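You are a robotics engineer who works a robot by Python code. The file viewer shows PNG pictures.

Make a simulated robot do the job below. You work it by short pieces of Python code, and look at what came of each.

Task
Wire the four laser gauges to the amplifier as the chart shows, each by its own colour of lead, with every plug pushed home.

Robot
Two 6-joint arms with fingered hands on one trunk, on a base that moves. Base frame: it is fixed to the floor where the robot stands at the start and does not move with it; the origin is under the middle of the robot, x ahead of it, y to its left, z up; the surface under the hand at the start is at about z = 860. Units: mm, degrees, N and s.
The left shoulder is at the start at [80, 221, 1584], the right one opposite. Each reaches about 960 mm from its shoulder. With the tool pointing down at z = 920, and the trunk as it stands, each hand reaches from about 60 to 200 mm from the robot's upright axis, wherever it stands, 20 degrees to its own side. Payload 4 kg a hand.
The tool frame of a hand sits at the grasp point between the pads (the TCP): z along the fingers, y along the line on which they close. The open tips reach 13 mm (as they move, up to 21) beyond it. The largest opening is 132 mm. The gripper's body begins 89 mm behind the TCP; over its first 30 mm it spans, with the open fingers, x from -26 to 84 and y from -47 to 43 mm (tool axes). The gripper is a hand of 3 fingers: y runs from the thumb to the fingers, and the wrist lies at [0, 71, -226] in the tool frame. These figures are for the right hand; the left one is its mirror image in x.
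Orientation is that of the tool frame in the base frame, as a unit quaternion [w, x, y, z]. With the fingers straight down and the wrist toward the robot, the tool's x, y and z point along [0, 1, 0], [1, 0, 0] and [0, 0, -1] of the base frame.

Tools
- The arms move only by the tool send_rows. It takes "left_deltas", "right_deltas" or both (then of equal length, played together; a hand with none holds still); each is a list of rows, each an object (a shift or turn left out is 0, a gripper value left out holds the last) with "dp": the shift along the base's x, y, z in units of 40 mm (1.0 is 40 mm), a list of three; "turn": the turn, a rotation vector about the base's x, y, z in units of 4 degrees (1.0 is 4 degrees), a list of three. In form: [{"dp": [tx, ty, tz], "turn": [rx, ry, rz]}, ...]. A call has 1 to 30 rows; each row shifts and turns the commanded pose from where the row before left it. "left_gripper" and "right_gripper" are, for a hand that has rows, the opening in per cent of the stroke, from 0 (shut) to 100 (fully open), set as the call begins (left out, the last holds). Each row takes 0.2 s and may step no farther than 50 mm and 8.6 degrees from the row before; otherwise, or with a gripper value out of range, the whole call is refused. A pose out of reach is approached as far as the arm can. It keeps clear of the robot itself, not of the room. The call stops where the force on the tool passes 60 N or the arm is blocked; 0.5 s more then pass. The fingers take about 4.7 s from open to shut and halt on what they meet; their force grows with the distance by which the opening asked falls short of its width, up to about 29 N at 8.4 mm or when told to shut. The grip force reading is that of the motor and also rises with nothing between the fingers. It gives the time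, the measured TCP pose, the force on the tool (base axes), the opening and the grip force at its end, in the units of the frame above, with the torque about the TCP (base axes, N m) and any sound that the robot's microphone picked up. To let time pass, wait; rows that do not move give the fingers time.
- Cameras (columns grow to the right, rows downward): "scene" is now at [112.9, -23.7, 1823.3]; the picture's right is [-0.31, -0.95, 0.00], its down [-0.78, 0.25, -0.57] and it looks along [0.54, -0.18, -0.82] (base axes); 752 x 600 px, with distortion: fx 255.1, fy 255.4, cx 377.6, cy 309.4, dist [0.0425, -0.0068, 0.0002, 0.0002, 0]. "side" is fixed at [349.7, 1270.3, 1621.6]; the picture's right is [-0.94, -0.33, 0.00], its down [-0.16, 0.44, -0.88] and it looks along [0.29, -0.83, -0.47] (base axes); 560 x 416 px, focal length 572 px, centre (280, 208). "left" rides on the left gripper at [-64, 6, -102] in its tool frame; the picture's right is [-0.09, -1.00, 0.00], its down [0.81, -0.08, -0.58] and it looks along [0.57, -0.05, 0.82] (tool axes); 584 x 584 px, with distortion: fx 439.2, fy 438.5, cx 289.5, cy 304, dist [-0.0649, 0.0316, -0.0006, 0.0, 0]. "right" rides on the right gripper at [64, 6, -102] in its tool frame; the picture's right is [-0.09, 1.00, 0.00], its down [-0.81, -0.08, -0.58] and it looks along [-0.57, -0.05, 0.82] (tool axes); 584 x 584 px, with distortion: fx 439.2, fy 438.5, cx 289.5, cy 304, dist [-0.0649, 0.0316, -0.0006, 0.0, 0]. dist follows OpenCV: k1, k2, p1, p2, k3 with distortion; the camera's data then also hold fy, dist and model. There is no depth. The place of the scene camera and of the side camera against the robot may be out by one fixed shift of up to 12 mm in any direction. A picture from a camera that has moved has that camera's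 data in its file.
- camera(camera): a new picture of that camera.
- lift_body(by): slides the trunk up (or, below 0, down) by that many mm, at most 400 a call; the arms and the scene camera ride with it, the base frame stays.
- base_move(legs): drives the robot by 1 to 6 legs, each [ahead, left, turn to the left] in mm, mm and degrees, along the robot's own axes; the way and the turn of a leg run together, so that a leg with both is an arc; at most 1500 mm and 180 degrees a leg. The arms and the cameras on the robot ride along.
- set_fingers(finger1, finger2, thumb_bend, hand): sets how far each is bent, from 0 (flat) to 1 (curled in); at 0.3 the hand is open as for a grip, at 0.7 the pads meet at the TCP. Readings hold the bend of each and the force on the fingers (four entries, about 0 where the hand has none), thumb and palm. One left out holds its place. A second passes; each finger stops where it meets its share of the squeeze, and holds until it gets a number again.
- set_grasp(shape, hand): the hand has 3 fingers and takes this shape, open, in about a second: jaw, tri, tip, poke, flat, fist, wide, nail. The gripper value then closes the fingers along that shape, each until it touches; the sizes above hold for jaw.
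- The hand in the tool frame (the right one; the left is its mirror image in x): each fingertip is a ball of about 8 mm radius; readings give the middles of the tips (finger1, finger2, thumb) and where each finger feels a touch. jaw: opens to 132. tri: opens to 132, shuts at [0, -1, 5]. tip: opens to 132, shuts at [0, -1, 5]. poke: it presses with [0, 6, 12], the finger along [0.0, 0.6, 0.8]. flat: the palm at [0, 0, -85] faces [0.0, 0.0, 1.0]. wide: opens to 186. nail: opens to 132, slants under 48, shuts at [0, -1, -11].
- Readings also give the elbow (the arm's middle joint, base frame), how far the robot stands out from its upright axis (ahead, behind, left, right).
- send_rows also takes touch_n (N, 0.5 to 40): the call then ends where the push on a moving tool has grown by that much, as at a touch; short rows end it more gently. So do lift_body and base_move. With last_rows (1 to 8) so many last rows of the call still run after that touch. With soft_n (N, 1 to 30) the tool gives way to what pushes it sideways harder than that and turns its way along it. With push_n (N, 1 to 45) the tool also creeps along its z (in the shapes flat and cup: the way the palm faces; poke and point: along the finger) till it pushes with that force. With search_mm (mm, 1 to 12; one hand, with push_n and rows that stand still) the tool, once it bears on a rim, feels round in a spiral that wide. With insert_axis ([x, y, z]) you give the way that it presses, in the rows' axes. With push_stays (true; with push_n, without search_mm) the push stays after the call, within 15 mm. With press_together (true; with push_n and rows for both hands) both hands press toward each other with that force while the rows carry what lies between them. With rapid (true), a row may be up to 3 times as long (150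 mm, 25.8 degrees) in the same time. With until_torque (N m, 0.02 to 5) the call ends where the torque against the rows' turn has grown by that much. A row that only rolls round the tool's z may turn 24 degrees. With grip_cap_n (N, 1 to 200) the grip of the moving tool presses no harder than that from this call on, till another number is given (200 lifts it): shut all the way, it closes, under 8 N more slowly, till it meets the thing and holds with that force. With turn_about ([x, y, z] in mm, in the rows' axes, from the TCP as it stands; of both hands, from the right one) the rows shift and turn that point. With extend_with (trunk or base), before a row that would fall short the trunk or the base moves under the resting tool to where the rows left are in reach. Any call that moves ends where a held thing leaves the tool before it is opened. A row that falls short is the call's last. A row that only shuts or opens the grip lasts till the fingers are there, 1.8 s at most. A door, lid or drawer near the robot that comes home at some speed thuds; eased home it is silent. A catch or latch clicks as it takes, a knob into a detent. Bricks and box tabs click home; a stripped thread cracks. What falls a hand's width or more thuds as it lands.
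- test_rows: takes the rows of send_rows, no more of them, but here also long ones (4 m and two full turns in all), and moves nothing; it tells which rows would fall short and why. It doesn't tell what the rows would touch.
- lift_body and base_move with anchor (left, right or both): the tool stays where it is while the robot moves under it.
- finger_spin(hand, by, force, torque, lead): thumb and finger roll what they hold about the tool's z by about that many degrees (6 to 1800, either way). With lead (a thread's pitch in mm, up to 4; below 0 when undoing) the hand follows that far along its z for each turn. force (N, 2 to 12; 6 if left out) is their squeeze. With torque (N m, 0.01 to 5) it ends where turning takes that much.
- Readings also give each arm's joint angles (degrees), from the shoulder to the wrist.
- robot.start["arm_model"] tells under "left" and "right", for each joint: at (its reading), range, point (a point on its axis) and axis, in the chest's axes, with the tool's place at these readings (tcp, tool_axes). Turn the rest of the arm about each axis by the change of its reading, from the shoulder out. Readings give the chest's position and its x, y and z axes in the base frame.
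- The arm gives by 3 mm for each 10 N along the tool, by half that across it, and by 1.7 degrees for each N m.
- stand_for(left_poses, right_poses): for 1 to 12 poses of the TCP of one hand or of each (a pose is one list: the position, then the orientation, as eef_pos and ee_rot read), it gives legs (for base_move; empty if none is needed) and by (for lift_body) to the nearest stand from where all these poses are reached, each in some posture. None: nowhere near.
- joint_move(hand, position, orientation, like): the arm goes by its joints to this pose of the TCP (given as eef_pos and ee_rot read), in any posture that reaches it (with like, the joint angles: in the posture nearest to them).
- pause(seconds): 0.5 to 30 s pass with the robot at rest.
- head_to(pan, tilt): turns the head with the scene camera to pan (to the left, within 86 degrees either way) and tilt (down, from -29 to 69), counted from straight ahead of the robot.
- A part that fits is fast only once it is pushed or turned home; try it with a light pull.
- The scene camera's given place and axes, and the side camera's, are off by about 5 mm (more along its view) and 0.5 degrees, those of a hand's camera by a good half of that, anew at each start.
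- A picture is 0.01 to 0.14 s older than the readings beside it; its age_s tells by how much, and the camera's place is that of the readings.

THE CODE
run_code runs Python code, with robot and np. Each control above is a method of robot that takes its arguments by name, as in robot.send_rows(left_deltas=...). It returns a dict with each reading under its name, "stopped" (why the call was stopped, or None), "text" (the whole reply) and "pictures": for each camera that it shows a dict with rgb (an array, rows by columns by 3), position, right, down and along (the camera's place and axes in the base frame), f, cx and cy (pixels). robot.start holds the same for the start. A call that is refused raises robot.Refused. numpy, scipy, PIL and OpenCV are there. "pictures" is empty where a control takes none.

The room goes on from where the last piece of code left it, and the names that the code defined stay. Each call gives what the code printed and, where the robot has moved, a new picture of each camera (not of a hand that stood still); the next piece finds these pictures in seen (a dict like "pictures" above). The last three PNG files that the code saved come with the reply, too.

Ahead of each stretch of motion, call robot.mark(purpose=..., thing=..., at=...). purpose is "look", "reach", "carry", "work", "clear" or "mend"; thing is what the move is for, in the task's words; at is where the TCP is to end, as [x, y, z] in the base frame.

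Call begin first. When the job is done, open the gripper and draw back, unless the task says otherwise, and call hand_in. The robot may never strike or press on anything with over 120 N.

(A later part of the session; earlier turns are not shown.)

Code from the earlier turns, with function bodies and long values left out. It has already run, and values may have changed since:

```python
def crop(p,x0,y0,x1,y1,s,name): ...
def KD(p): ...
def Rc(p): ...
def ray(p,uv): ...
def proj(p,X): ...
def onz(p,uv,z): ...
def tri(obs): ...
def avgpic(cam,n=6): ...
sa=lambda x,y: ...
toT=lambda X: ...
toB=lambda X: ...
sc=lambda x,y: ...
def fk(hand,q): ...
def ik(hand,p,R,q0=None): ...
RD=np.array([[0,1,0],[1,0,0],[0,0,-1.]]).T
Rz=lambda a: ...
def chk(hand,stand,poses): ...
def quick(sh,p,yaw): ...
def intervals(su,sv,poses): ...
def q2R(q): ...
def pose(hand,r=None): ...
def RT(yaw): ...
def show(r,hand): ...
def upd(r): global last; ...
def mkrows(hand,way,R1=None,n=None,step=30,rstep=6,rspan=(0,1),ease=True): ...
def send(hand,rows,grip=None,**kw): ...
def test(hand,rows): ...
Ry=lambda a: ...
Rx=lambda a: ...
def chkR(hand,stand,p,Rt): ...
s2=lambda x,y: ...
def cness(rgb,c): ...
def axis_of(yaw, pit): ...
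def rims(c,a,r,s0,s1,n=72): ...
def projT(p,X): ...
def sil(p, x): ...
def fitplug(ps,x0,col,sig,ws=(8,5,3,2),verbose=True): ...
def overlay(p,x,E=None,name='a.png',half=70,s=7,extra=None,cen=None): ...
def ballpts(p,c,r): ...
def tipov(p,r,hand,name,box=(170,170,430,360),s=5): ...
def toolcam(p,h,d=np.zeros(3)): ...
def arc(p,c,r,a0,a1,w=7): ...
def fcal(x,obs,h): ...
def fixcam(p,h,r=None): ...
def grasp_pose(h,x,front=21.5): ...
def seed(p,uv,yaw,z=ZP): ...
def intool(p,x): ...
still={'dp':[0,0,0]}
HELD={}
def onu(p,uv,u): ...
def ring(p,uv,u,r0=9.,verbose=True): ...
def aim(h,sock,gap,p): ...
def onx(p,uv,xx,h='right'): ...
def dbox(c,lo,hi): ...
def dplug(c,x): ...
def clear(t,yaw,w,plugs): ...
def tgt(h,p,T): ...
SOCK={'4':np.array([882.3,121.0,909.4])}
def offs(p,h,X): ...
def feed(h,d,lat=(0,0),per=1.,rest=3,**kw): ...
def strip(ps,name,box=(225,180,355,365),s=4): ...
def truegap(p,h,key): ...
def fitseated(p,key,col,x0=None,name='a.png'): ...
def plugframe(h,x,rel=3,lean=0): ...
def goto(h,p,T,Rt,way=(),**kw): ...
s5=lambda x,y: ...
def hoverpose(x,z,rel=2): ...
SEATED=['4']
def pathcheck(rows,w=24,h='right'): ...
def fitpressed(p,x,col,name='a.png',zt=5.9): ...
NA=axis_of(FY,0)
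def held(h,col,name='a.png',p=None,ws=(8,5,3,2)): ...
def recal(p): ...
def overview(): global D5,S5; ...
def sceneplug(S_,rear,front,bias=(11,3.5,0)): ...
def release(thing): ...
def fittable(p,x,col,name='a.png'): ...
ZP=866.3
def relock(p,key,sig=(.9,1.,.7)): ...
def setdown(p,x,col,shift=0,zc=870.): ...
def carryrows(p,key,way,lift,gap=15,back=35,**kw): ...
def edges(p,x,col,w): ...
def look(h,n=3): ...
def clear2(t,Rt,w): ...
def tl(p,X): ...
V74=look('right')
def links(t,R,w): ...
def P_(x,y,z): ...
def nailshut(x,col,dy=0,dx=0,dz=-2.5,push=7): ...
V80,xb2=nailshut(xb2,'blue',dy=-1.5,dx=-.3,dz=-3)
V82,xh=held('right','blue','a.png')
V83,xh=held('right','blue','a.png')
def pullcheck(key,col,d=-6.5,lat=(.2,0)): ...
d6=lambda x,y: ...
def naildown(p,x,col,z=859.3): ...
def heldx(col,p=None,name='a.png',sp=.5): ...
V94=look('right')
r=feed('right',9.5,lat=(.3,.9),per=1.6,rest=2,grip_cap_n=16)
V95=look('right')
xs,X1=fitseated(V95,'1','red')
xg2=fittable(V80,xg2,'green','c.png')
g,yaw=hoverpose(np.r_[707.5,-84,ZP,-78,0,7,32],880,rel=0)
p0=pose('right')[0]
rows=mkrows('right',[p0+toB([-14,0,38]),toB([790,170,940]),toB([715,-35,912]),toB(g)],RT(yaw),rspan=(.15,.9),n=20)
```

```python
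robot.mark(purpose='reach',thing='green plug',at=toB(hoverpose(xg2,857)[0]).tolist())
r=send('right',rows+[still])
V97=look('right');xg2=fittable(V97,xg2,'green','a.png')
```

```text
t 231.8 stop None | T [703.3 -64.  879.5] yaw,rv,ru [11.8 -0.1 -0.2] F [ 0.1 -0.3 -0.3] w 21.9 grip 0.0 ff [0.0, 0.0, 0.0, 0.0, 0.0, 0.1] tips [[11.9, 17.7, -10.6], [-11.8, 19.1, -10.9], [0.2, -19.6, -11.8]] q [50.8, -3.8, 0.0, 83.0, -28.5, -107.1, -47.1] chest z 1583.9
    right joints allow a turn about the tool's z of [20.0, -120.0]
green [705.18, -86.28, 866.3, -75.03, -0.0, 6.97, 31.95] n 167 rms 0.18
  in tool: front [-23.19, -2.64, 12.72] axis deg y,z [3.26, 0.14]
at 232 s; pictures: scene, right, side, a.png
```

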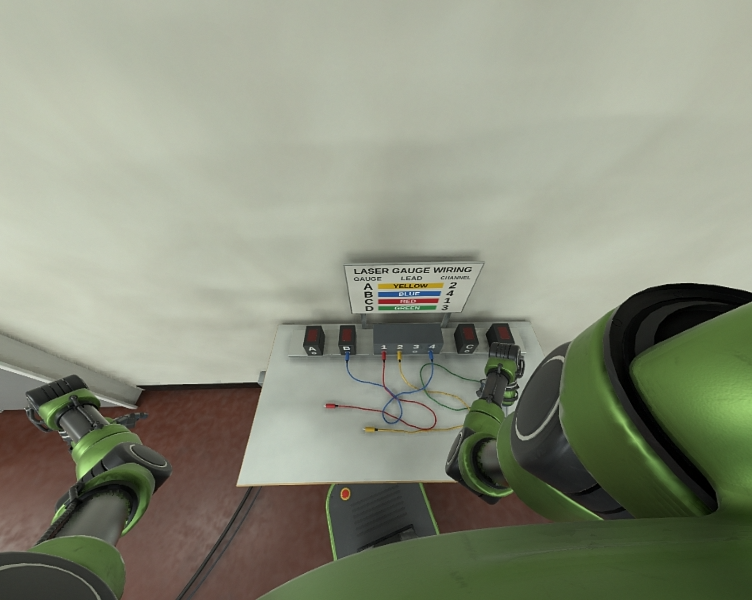

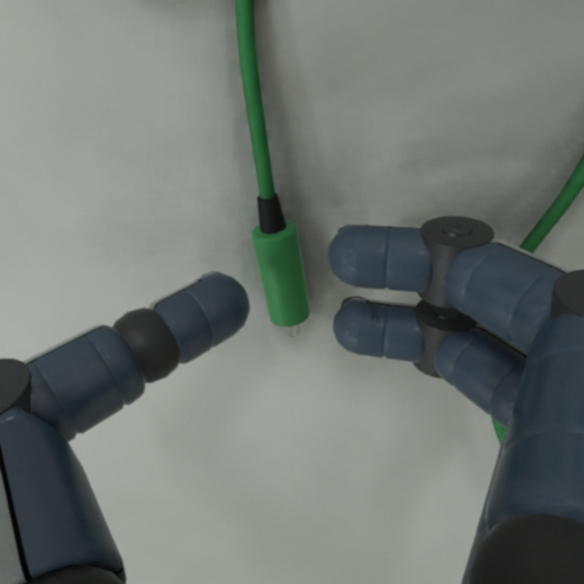

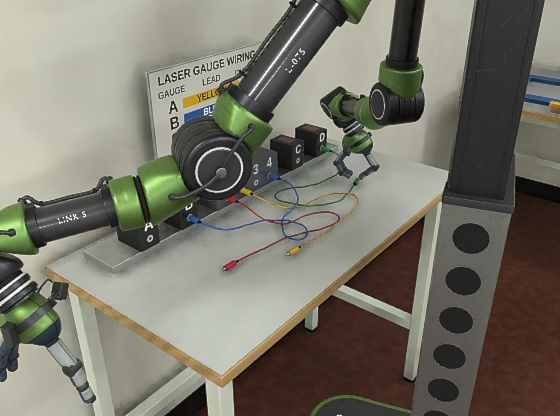

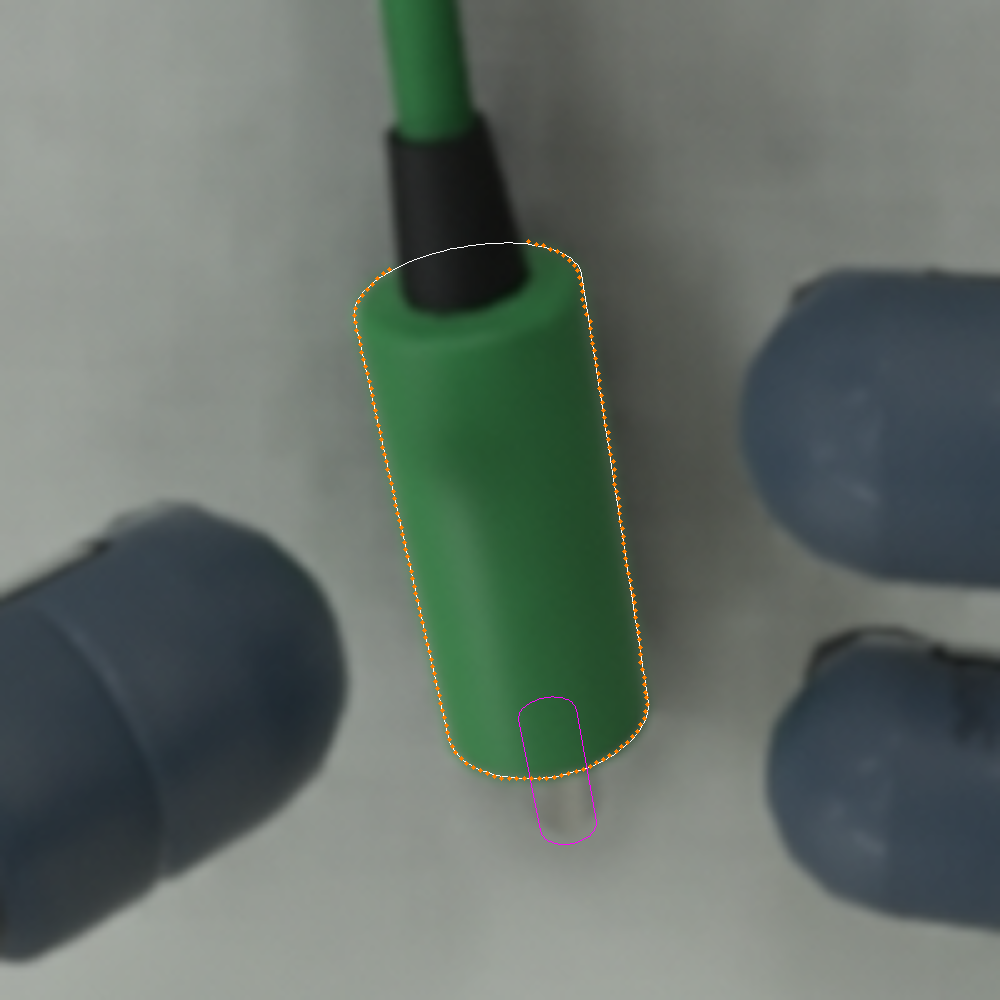

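```python
FR=21.4
def naildown(p,x,col,z=857.5):
    g,yaw=hoverpose(x,z,rel=0);g1=g.copy();g1[2]=min(872,toT(p['t'])[2]-4)
    send('right',goto('right',p,g,Rz(yaw)@RD,[g1],n=7,rspan=(0,.5))+[still],grip=18.5)
    q=look('right');return q,fittable(q,x,col)
V98,xg2=naildown(V97,xg2,'green')
strip([V80,V98],'b.png')
```

```text
t 233.6 stop None | T [700.4 -64.2 858.8] yaw,rv,ru [15.2 -0.   0.3] F [-0.2 -0.4  1.8] w 19.7 grip 0.1 ff [0.1, 0.0, 0.1, 0.0, 1.7, 0.0] tips [[12.2, 16.6, -11.0], [-12.1, 17.4, -10.6], [-0.3, -19.1, -13.2]] q [51.1, -3.4, 0.0, 78.8, -29.6, -102.4, -48.7] chest z 1583.9
    right_touch [None, None, [-1.2, -17.6, -2.2]]
    right joints allow a turn about the tool's z of [230.0, -110.0]
green [706.75, -86.06, 866.3, -74.87, -0.0, 7.01, 31.9] n 187 rms 0.18
  in tool: front [-22.35, 0.41, -8.33] axis deg y,z [-0.12, -0.24]
at 234 s; pictures: scene, right, side, a.png, b.png
```

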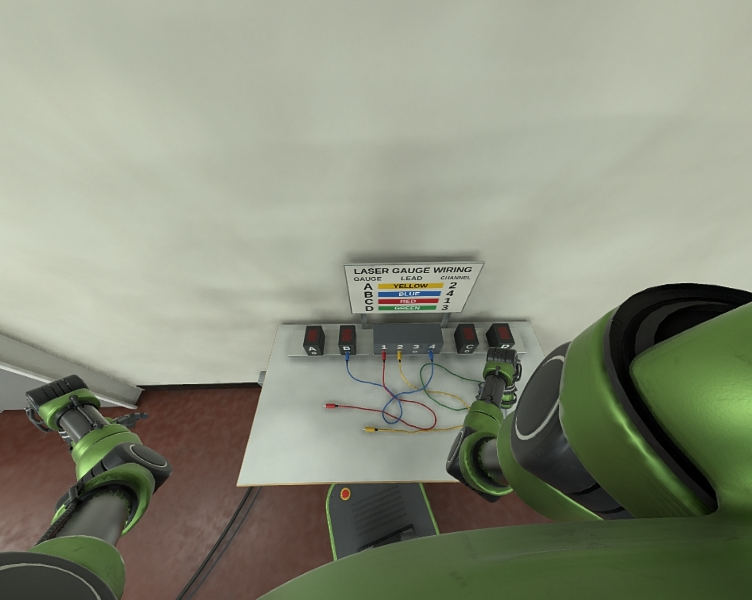

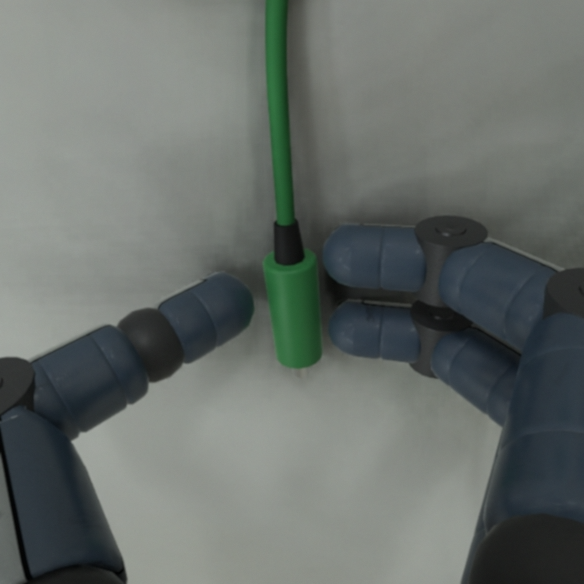

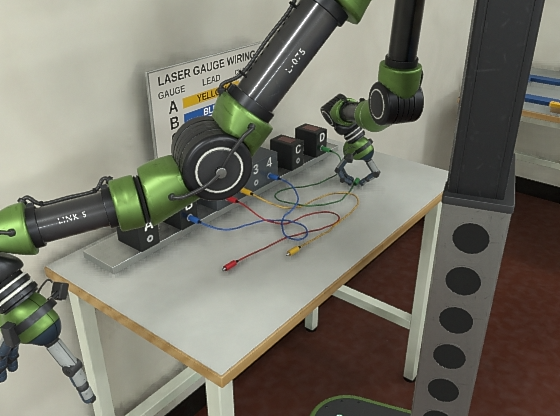

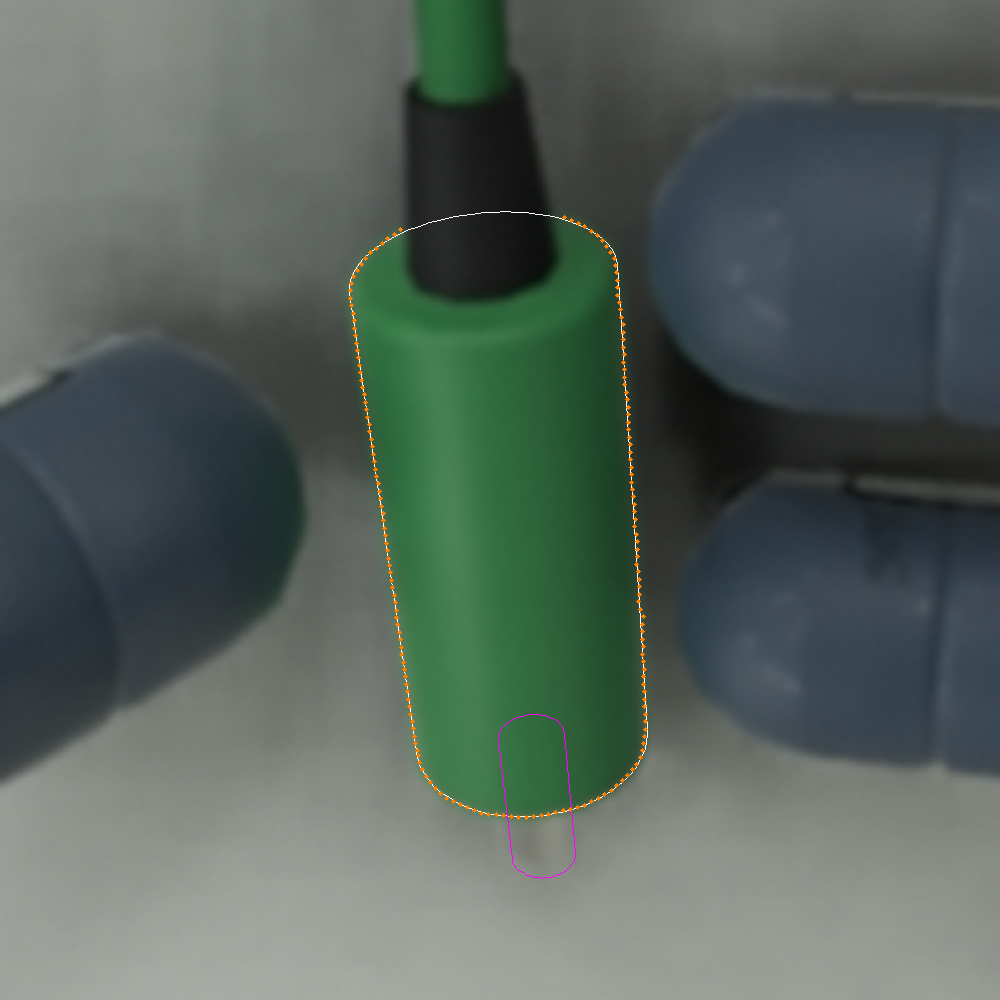

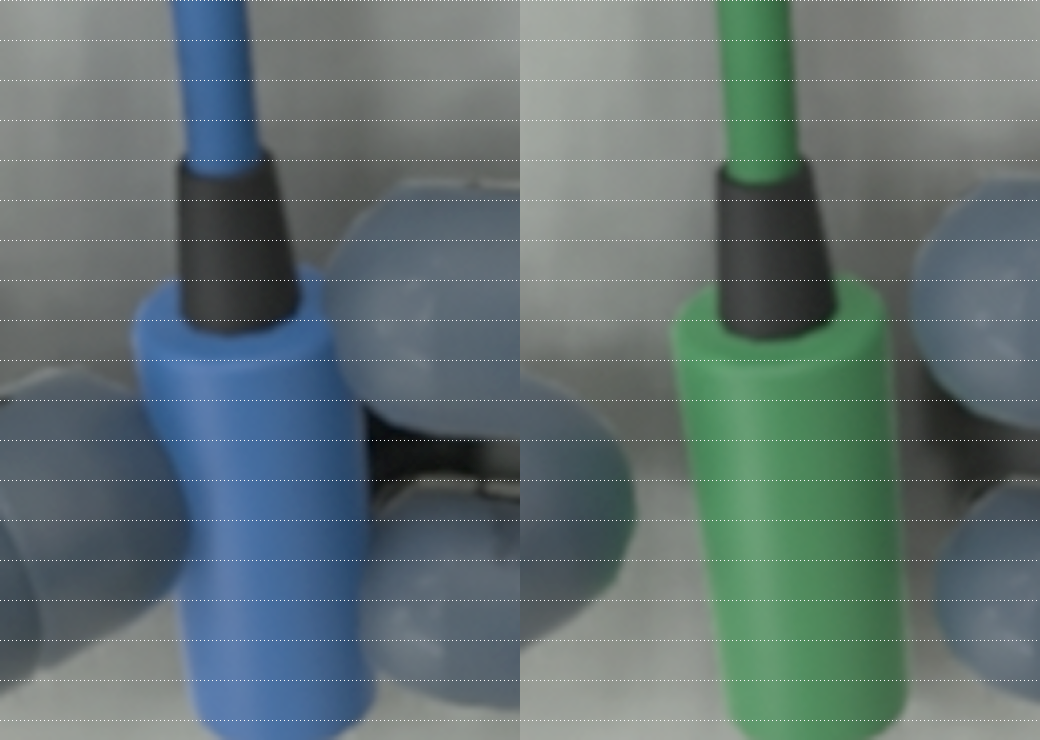

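```python
def nailshut(x,col,dy=0,dx=0,dz=-1.8,push=7):
    p0,R0=pose('right');d=R0@np.array([dx,dy,0.]);d[2]=dz
    send('right',[{'dp':(d*[1,1,.3]/40).tolist()},{'dp':[0,0,dz*.7/40]}])
    send('right',[still]*2,grip=0,grip_cap_n=8,push_n=push)
    q=look('right');x=x.copy();c=toT(q['t']+q['R']@[-20.9,0,0]);x[:2]=c[:2];x[2]=ZP;x[3]=np.degrees(np.arctan2(*toT(q['R']@[-1,0,0])[1::-1]))
    x,E=fitplug([q],x,col,[50,50,.01,20,.01,.3,.5],ws=(12,10,8,5,3,2));HELD['right']=intool(q,x);overlay(q,x,E[0],'a.png',100,5)
    return q,x
V99,xg2=nailshut(xg2,'green',dy=.5,dx=-1.0)
strip([V80,V99],'b.png')
t,R=aim('right',SOCK['3'],15,V99);p0=pose('right')[0];t=t+[0,0,1.0]
rows=mkrows('right',[p0+[0,0,42],toB([745,30,925]),toB([770,130,930]),toB([795,180,918]),t-toB(28*NA)+[0,0,3],t],R,rspan=(.04,.75),rstep=8,n=21)
print(toT(t),max(np.linalg.norm(r_['turn'])*4 for r_ in rows));pathcheck(rows,11);test('right',rows)
```

```text
t 234.2 stop None | T [700.4 -64.3 859. ] yaw,rv,ru [15.2  0.1  0.2] F [-1.6  0.   5.3] w 19.0 grip 0.0 ff [0.0, 0.0, 0.1, 0.1, 5.1, 0.0] tips [[12.2, 16.6, -11.0], [-12.1, 17.4, -10.6], [0.0, -18.8, -12.9]] q [51.0, -3.2, 0.0, 78.6, -29.7, -102.5, -48.6] chest z 1584.2
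    right_touch [None, None, [-1.3, -17.1, -1.6]]
    right joints allow a turn about the tool's z of [230.0, -110.0]
t 236.1 stop None | T [699.5 -66.  857.1] yaw,rv,ru [15.2  0.   0.2] F [-2.1 -0.3  6.5] w 11.7 grip 8.1 ff [4.2, 3.0, 0.0, 0.1, 11.4, 0.0] tips [[12.2, 12.8, -10.4], [-11.9, 12.4, -11.1], [0.2, -13.3, -13.8]] q [51.0, -3.0, 0.0, 78.1, -29.6, -102.1, -48.4] chest z 1584.1
    left_mean force [-0.12, 0.09, 0.05]
    right_mean force [-1.0, 0.79, 7.04]
    right_touch [[10.0, 7.7, -9.9], [-12.2, 7.0, -10.9], [-0.7, -7.2, -8.4]]
    right joints allow a turn about the tool's z of [230.0, -110.0]
green [705.46, -87.2, 866.3, -74.38, -0.0, 6.96, 31.97] n 80 rms 0.16
  in tool: front [-22.41, -0.11, -9.75] axis deg y,z [0.42, -0.16]
[846.5 181.5 900.2] 7.376523330503534
clear boxes [103 107 116 117 112 106  99  95  91  86  84  83  82  79  70  58  44  31  20  14  11] 
 plugs [111 112 114 121 130 142 130 114  96  81  70  66  64  64  61  44  28  18  14  14  13]
every row is in reach
right fingertips at the last pose, as now bent (base frame): [[855.0, -73.0, 909.0], [878.0, -81.0, 908.0], [858.0, -102.0, 911.0]]
at 236 s; pictures: scene, right, side, a.png, b.png
```

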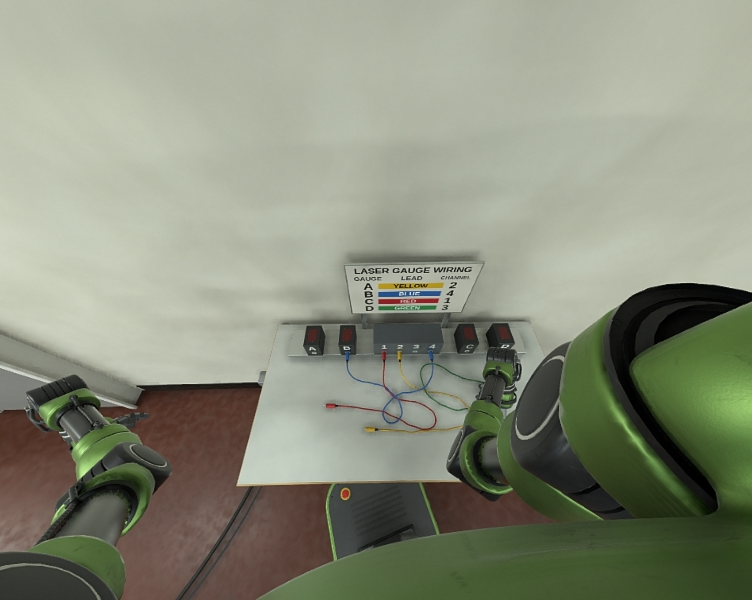

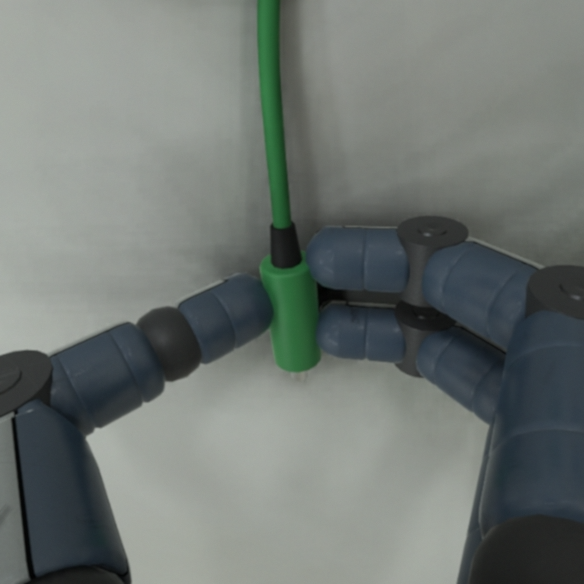

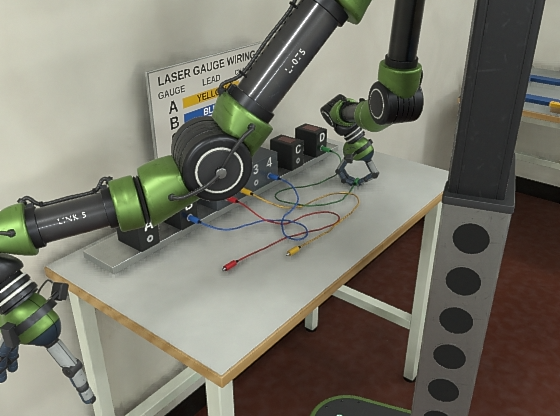

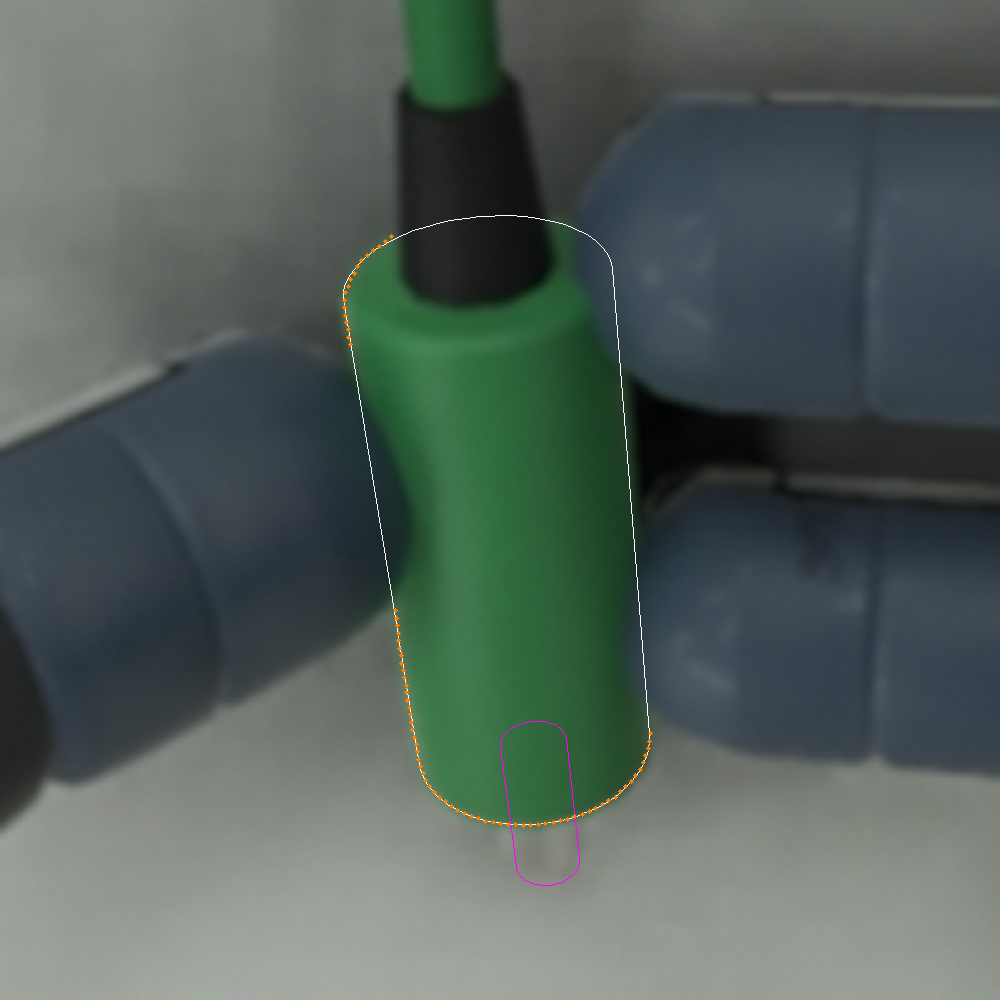

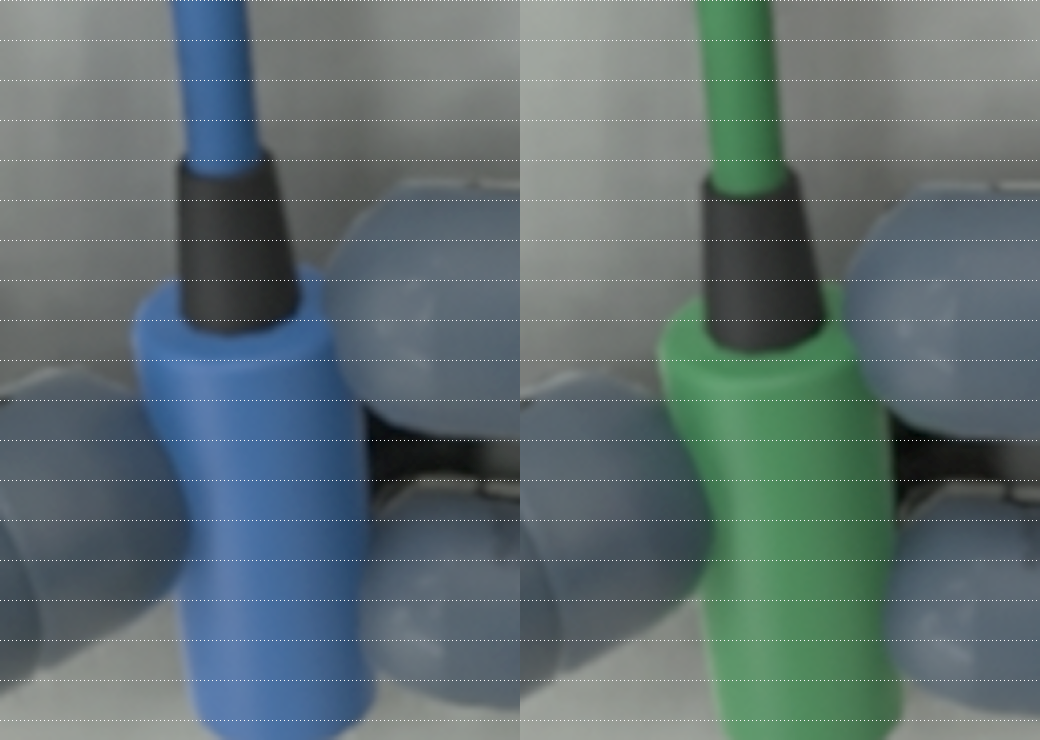

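```python
robot.mark(purpose='carry',thing='green plug',at=t.tolist())
r=send('right',rows+[still],grip_cap_n=12)
V100,xh=held('right','green','a.png');X3=relock(V100,'3');g,d=offs(V100,'right',X3)
strip([V82,V99,V100],'b.png')
```

```text
t 240.7 stop None | T [847.1 181.9 897.1] yaw,rv,ru [88.3  0.1  0.2] F [ 0.1  0.3 -0.3] w 10.8 grip 11.8 ff [4.2, 4.2, 0.0, 0.0, 8.8, 0.1] tips [[12.2, 12.8, -10.4], [-11.8, 13.0, -11.7], [-1.0, -12.8, -13.1]] q [0.1, 1.2, 0.0, 80.6, -37.4, -95.5, -70.4] chest z 1583.9
    right_touch [[10.2, 6.7, -9.8], [-12.2, 7.5, -10.6], [-0.1, -7.0, -12.6]]
    right joints allow a turn about the tool's z of [40.0, -90.0]
green [869.21, 181.28, 906.02, -1.56, -0.06, 6.86, 32.1] n 94 rms 0.27
  in tool: front [-22.53, -0.36, -9.79] axis deg y,z [0.24, -0.21]
ring [884.06, 181.84, 908.09] r 9.133 n 55 med 0.052
  socket here [883.5, 181.88, 908.61]
  gap 14.28  pin off v -0.93 z -2.60
at 241 s; pictures: scene, right, side, a.png, b.png
```

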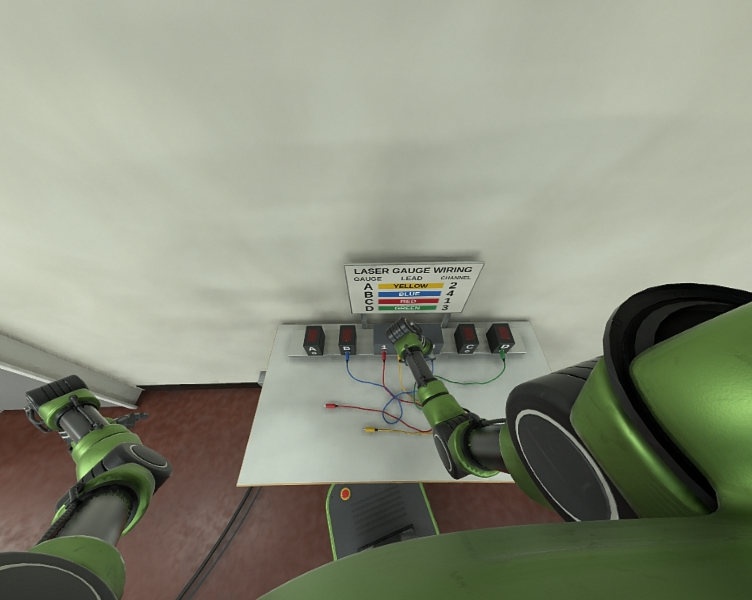

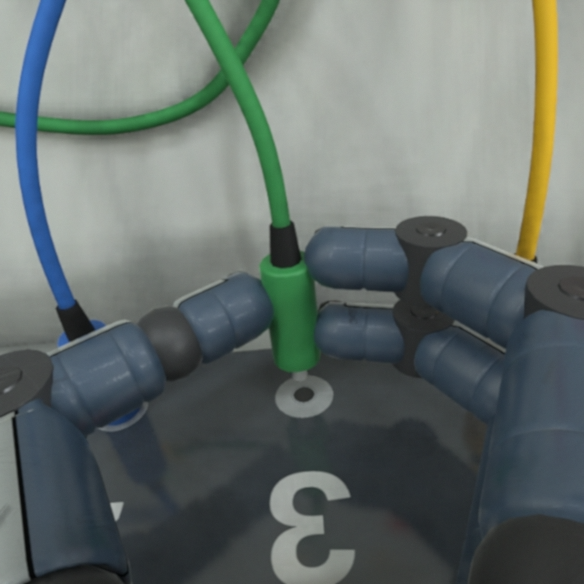

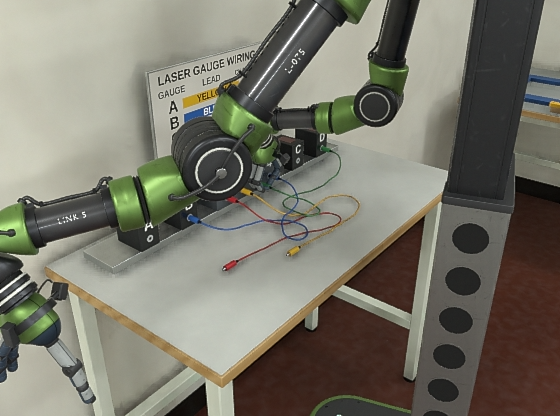

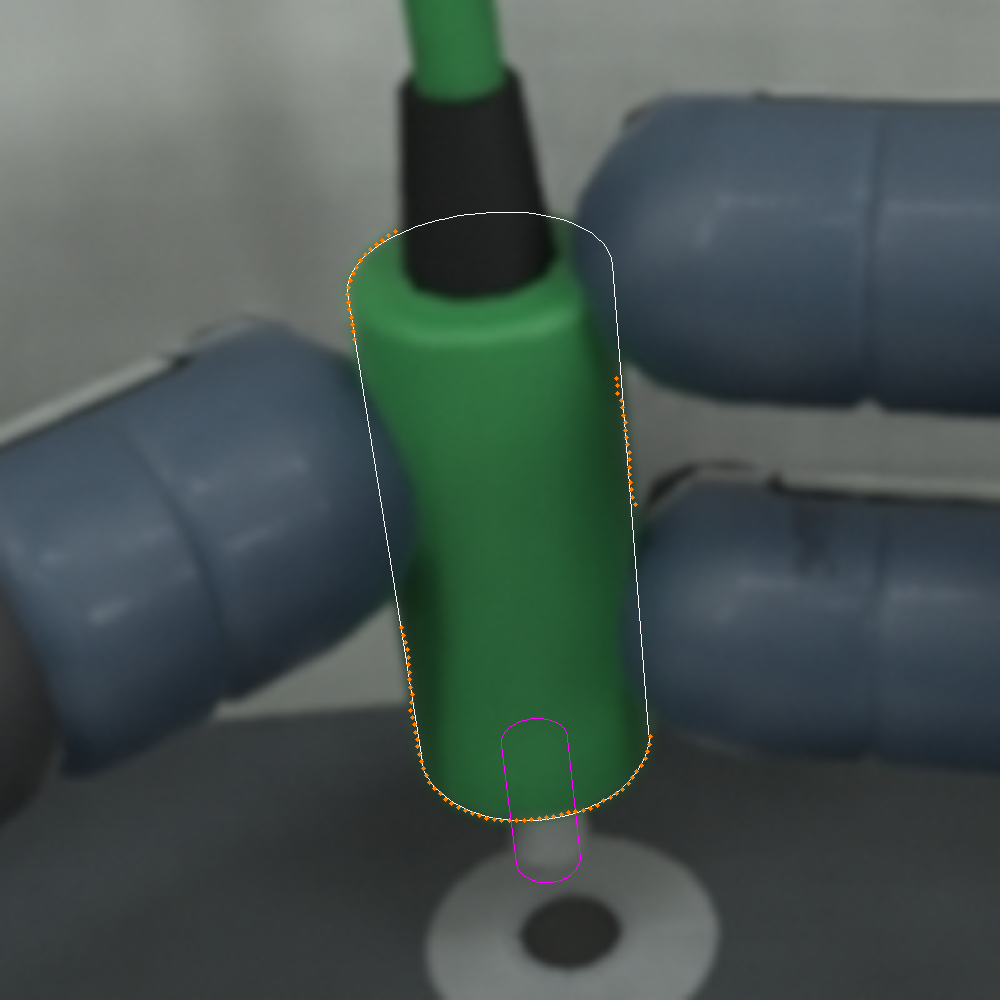

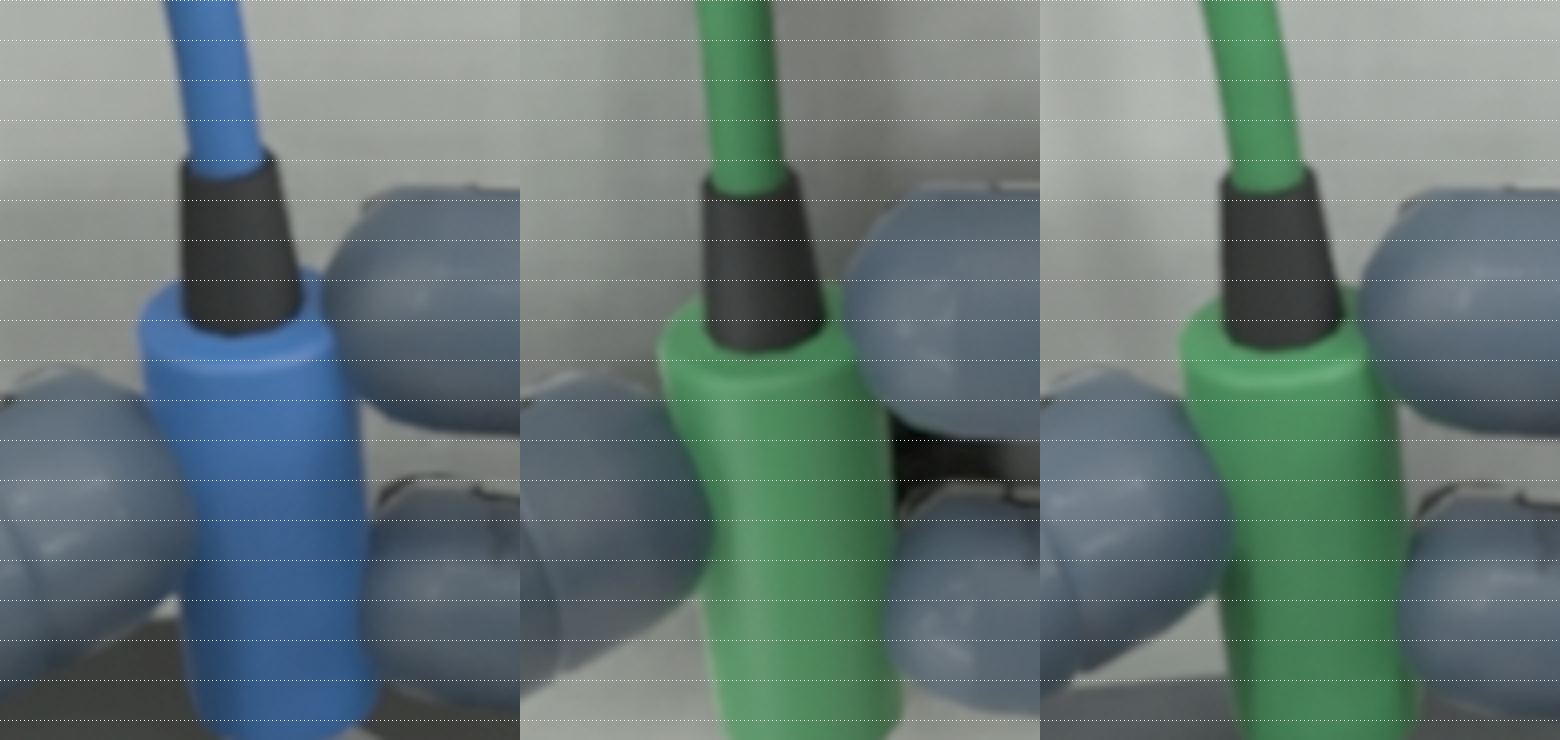

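```python
robot.mark(purpose='work',thing='green plug into channel 3',at=(pose('right')[0]+toB(14.3*NA)).tolist())
r=feed('right',3.0,lat=(1.0,1.1),per=1.5,rest=1)
V101,xh=held('right','green','a.png');X3=relock(V101,'3');g,d=offs(V101,'right',X3)
```

```text
t 241.6 stop None | T [851.2 182.5 898.1] yaw,rv,ru [88.3  0.1  0.2] F [-0.1  0.2 -0.5] w 10.8 grip 12.3 ff [4.2, 4.3, 0.0, 0.1, 8.8, 0.0] tips [[12.2, 12.8, -10.4], [-11.8, 13.0, -11.7], [-1.0, -12.8, -13.1]] q [0.2, 1.6, 0.0, 80.5, -37.4, -95.7, -70.7] chest z 1583.9
    right_touch [[10.2, 6.8, -10.2], [-11.8, 6.4, -11.4], [-0.4, -7.4, -12.1]]
    right joints allow a turn about the tool's z of [40.0, -90.0]
green [873.15, 181.42, 907.3, -1.5, -0.03, 6.86, 31.99] n 90 rms 0.23
  in tool: front [-22.43, -0.38, -9.82] axis deg y,z [0.24, -0.24]
ring [884.06, 181.69, 907.65] r 9.103 n 47 med 0.047
  socket here [883.42, 181.74, 908.29]
  gap 10.26  pin off v -0.57 z -0.99
at 242 s; pictures: scene, right, side, a.png
```

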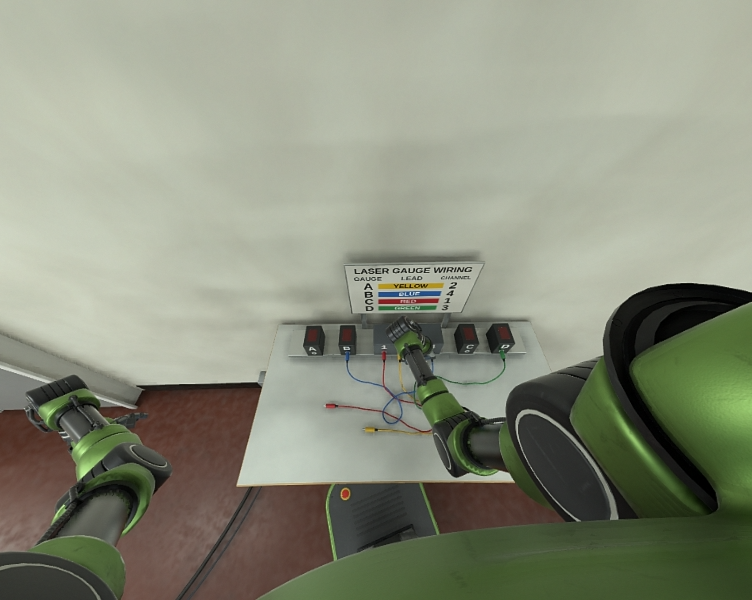

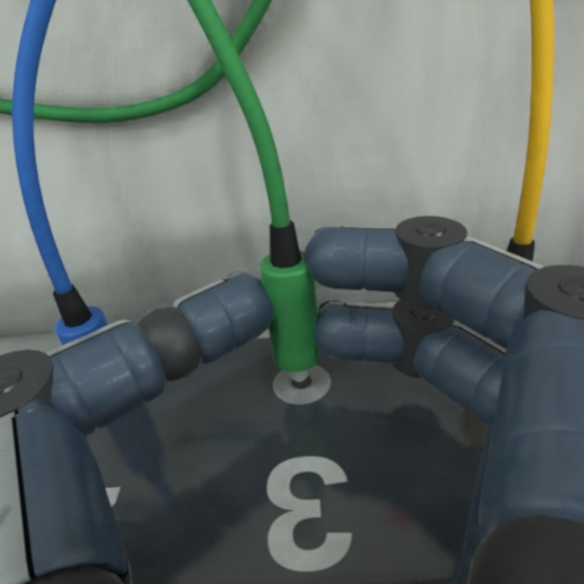

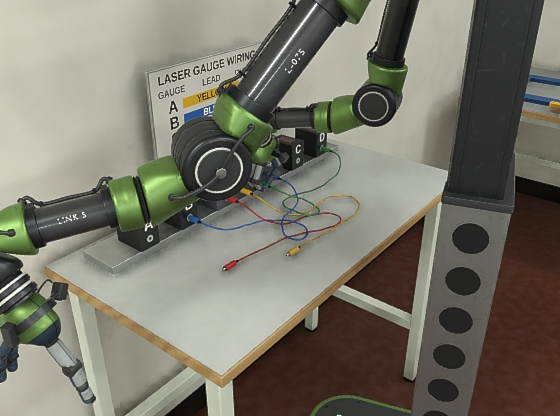

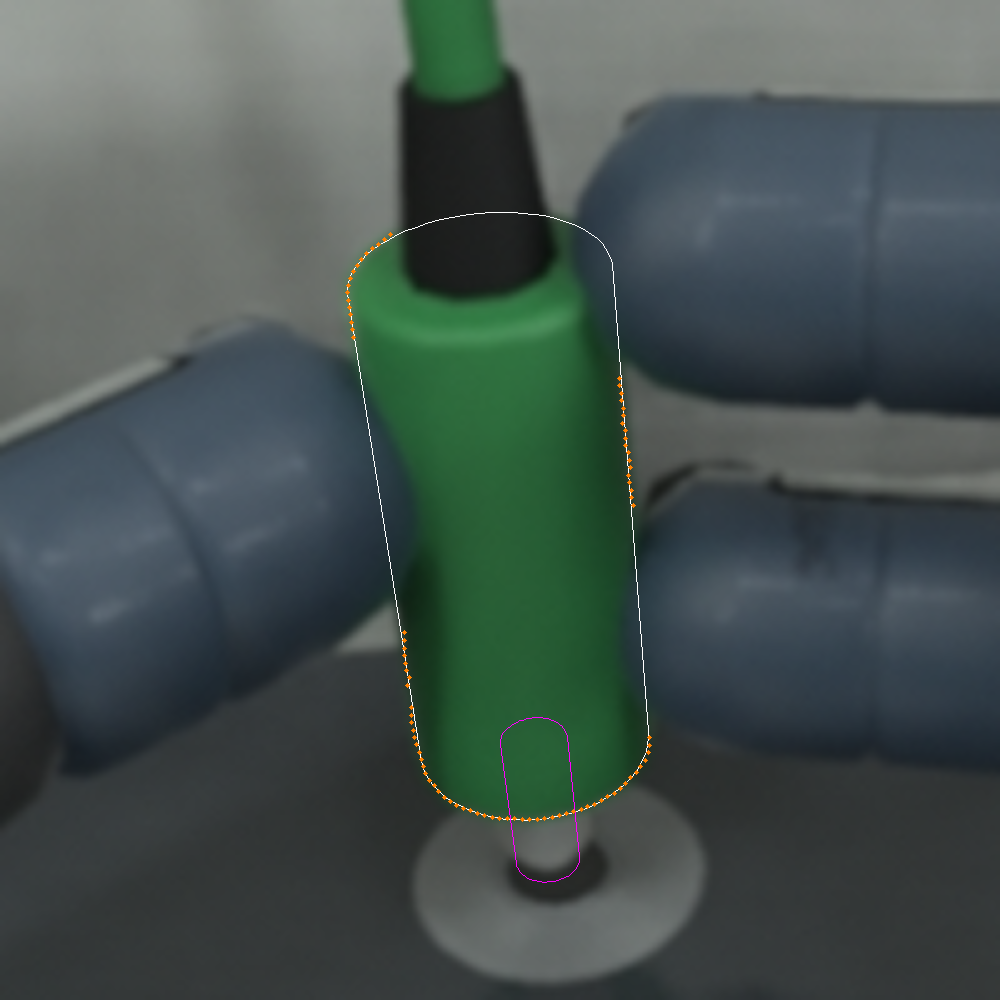

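```python
rows=[{'dp':(toB(NA*.6+[0,.8,-.1])/40).tolist()}]+[{'dp':(toB(NA*1.25+[0,.03,0])/40).tolist()}]*6
r=send('right',rows+[still]*2,grip_cap_n=13);print(np.round(toT(r['right_mean force']),2))
V102,xh=held('right','green','a.png');X3=relock(V102,'3');g,d=offs(V102,'right',X3);truegap(V102,'right','3')
strip([V83,V101,V102],'b.png')
```

```text
t 244.1 stop None | T [857.9 182.8 898.3] yaw,rv,ru [88.3  0.3  0.2] F [-3.7  0.1 -0.2] w 9.1 grip 13.3 ff [5.4, 4.4, 0.0, 0.0, 9.7, 0.0] tips [[12.2, 11.7, -11.0], [-11.6, 12.1, -11.7], [0.4, -13.3, -11.9]] q [0.4, 2.7, 0.0, 79.2, -37.4, -95.5, -70.7] chest z 1584.9
    left_mean force [-0.04, 0.14, 0.05]
    right_mean force [-3.57, 1.24, -0.26]
    right_touch [[10.1, 7.1, -9.5], [-10.6, 5.4, -10.6], [0.5, -7.5, -10.8]]
    right joints allow a turn about the tool's z of [50.0, -90.0]
[-3.8  0.1 -0.3]
green [878.44, 181.77, 907.63, -2.03, -0.08, 6.77, 31.61] n 87 rms 0.24
  in tool: front [-21.08, -0.69, -9.78] axis deg y,z [-0.26, -0.22]
ring [884.06, 181.7, 909.2] r 9.041 n 41 med 0.043
  socket here [884.29, 181.68, 908.96]
  gap 5.85  pin off v -0.15 z -1.34
  gap along axis 7.12 (ring r 9.04)
at 244 s; pictures: scene, right, side, a.png, b.png
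```

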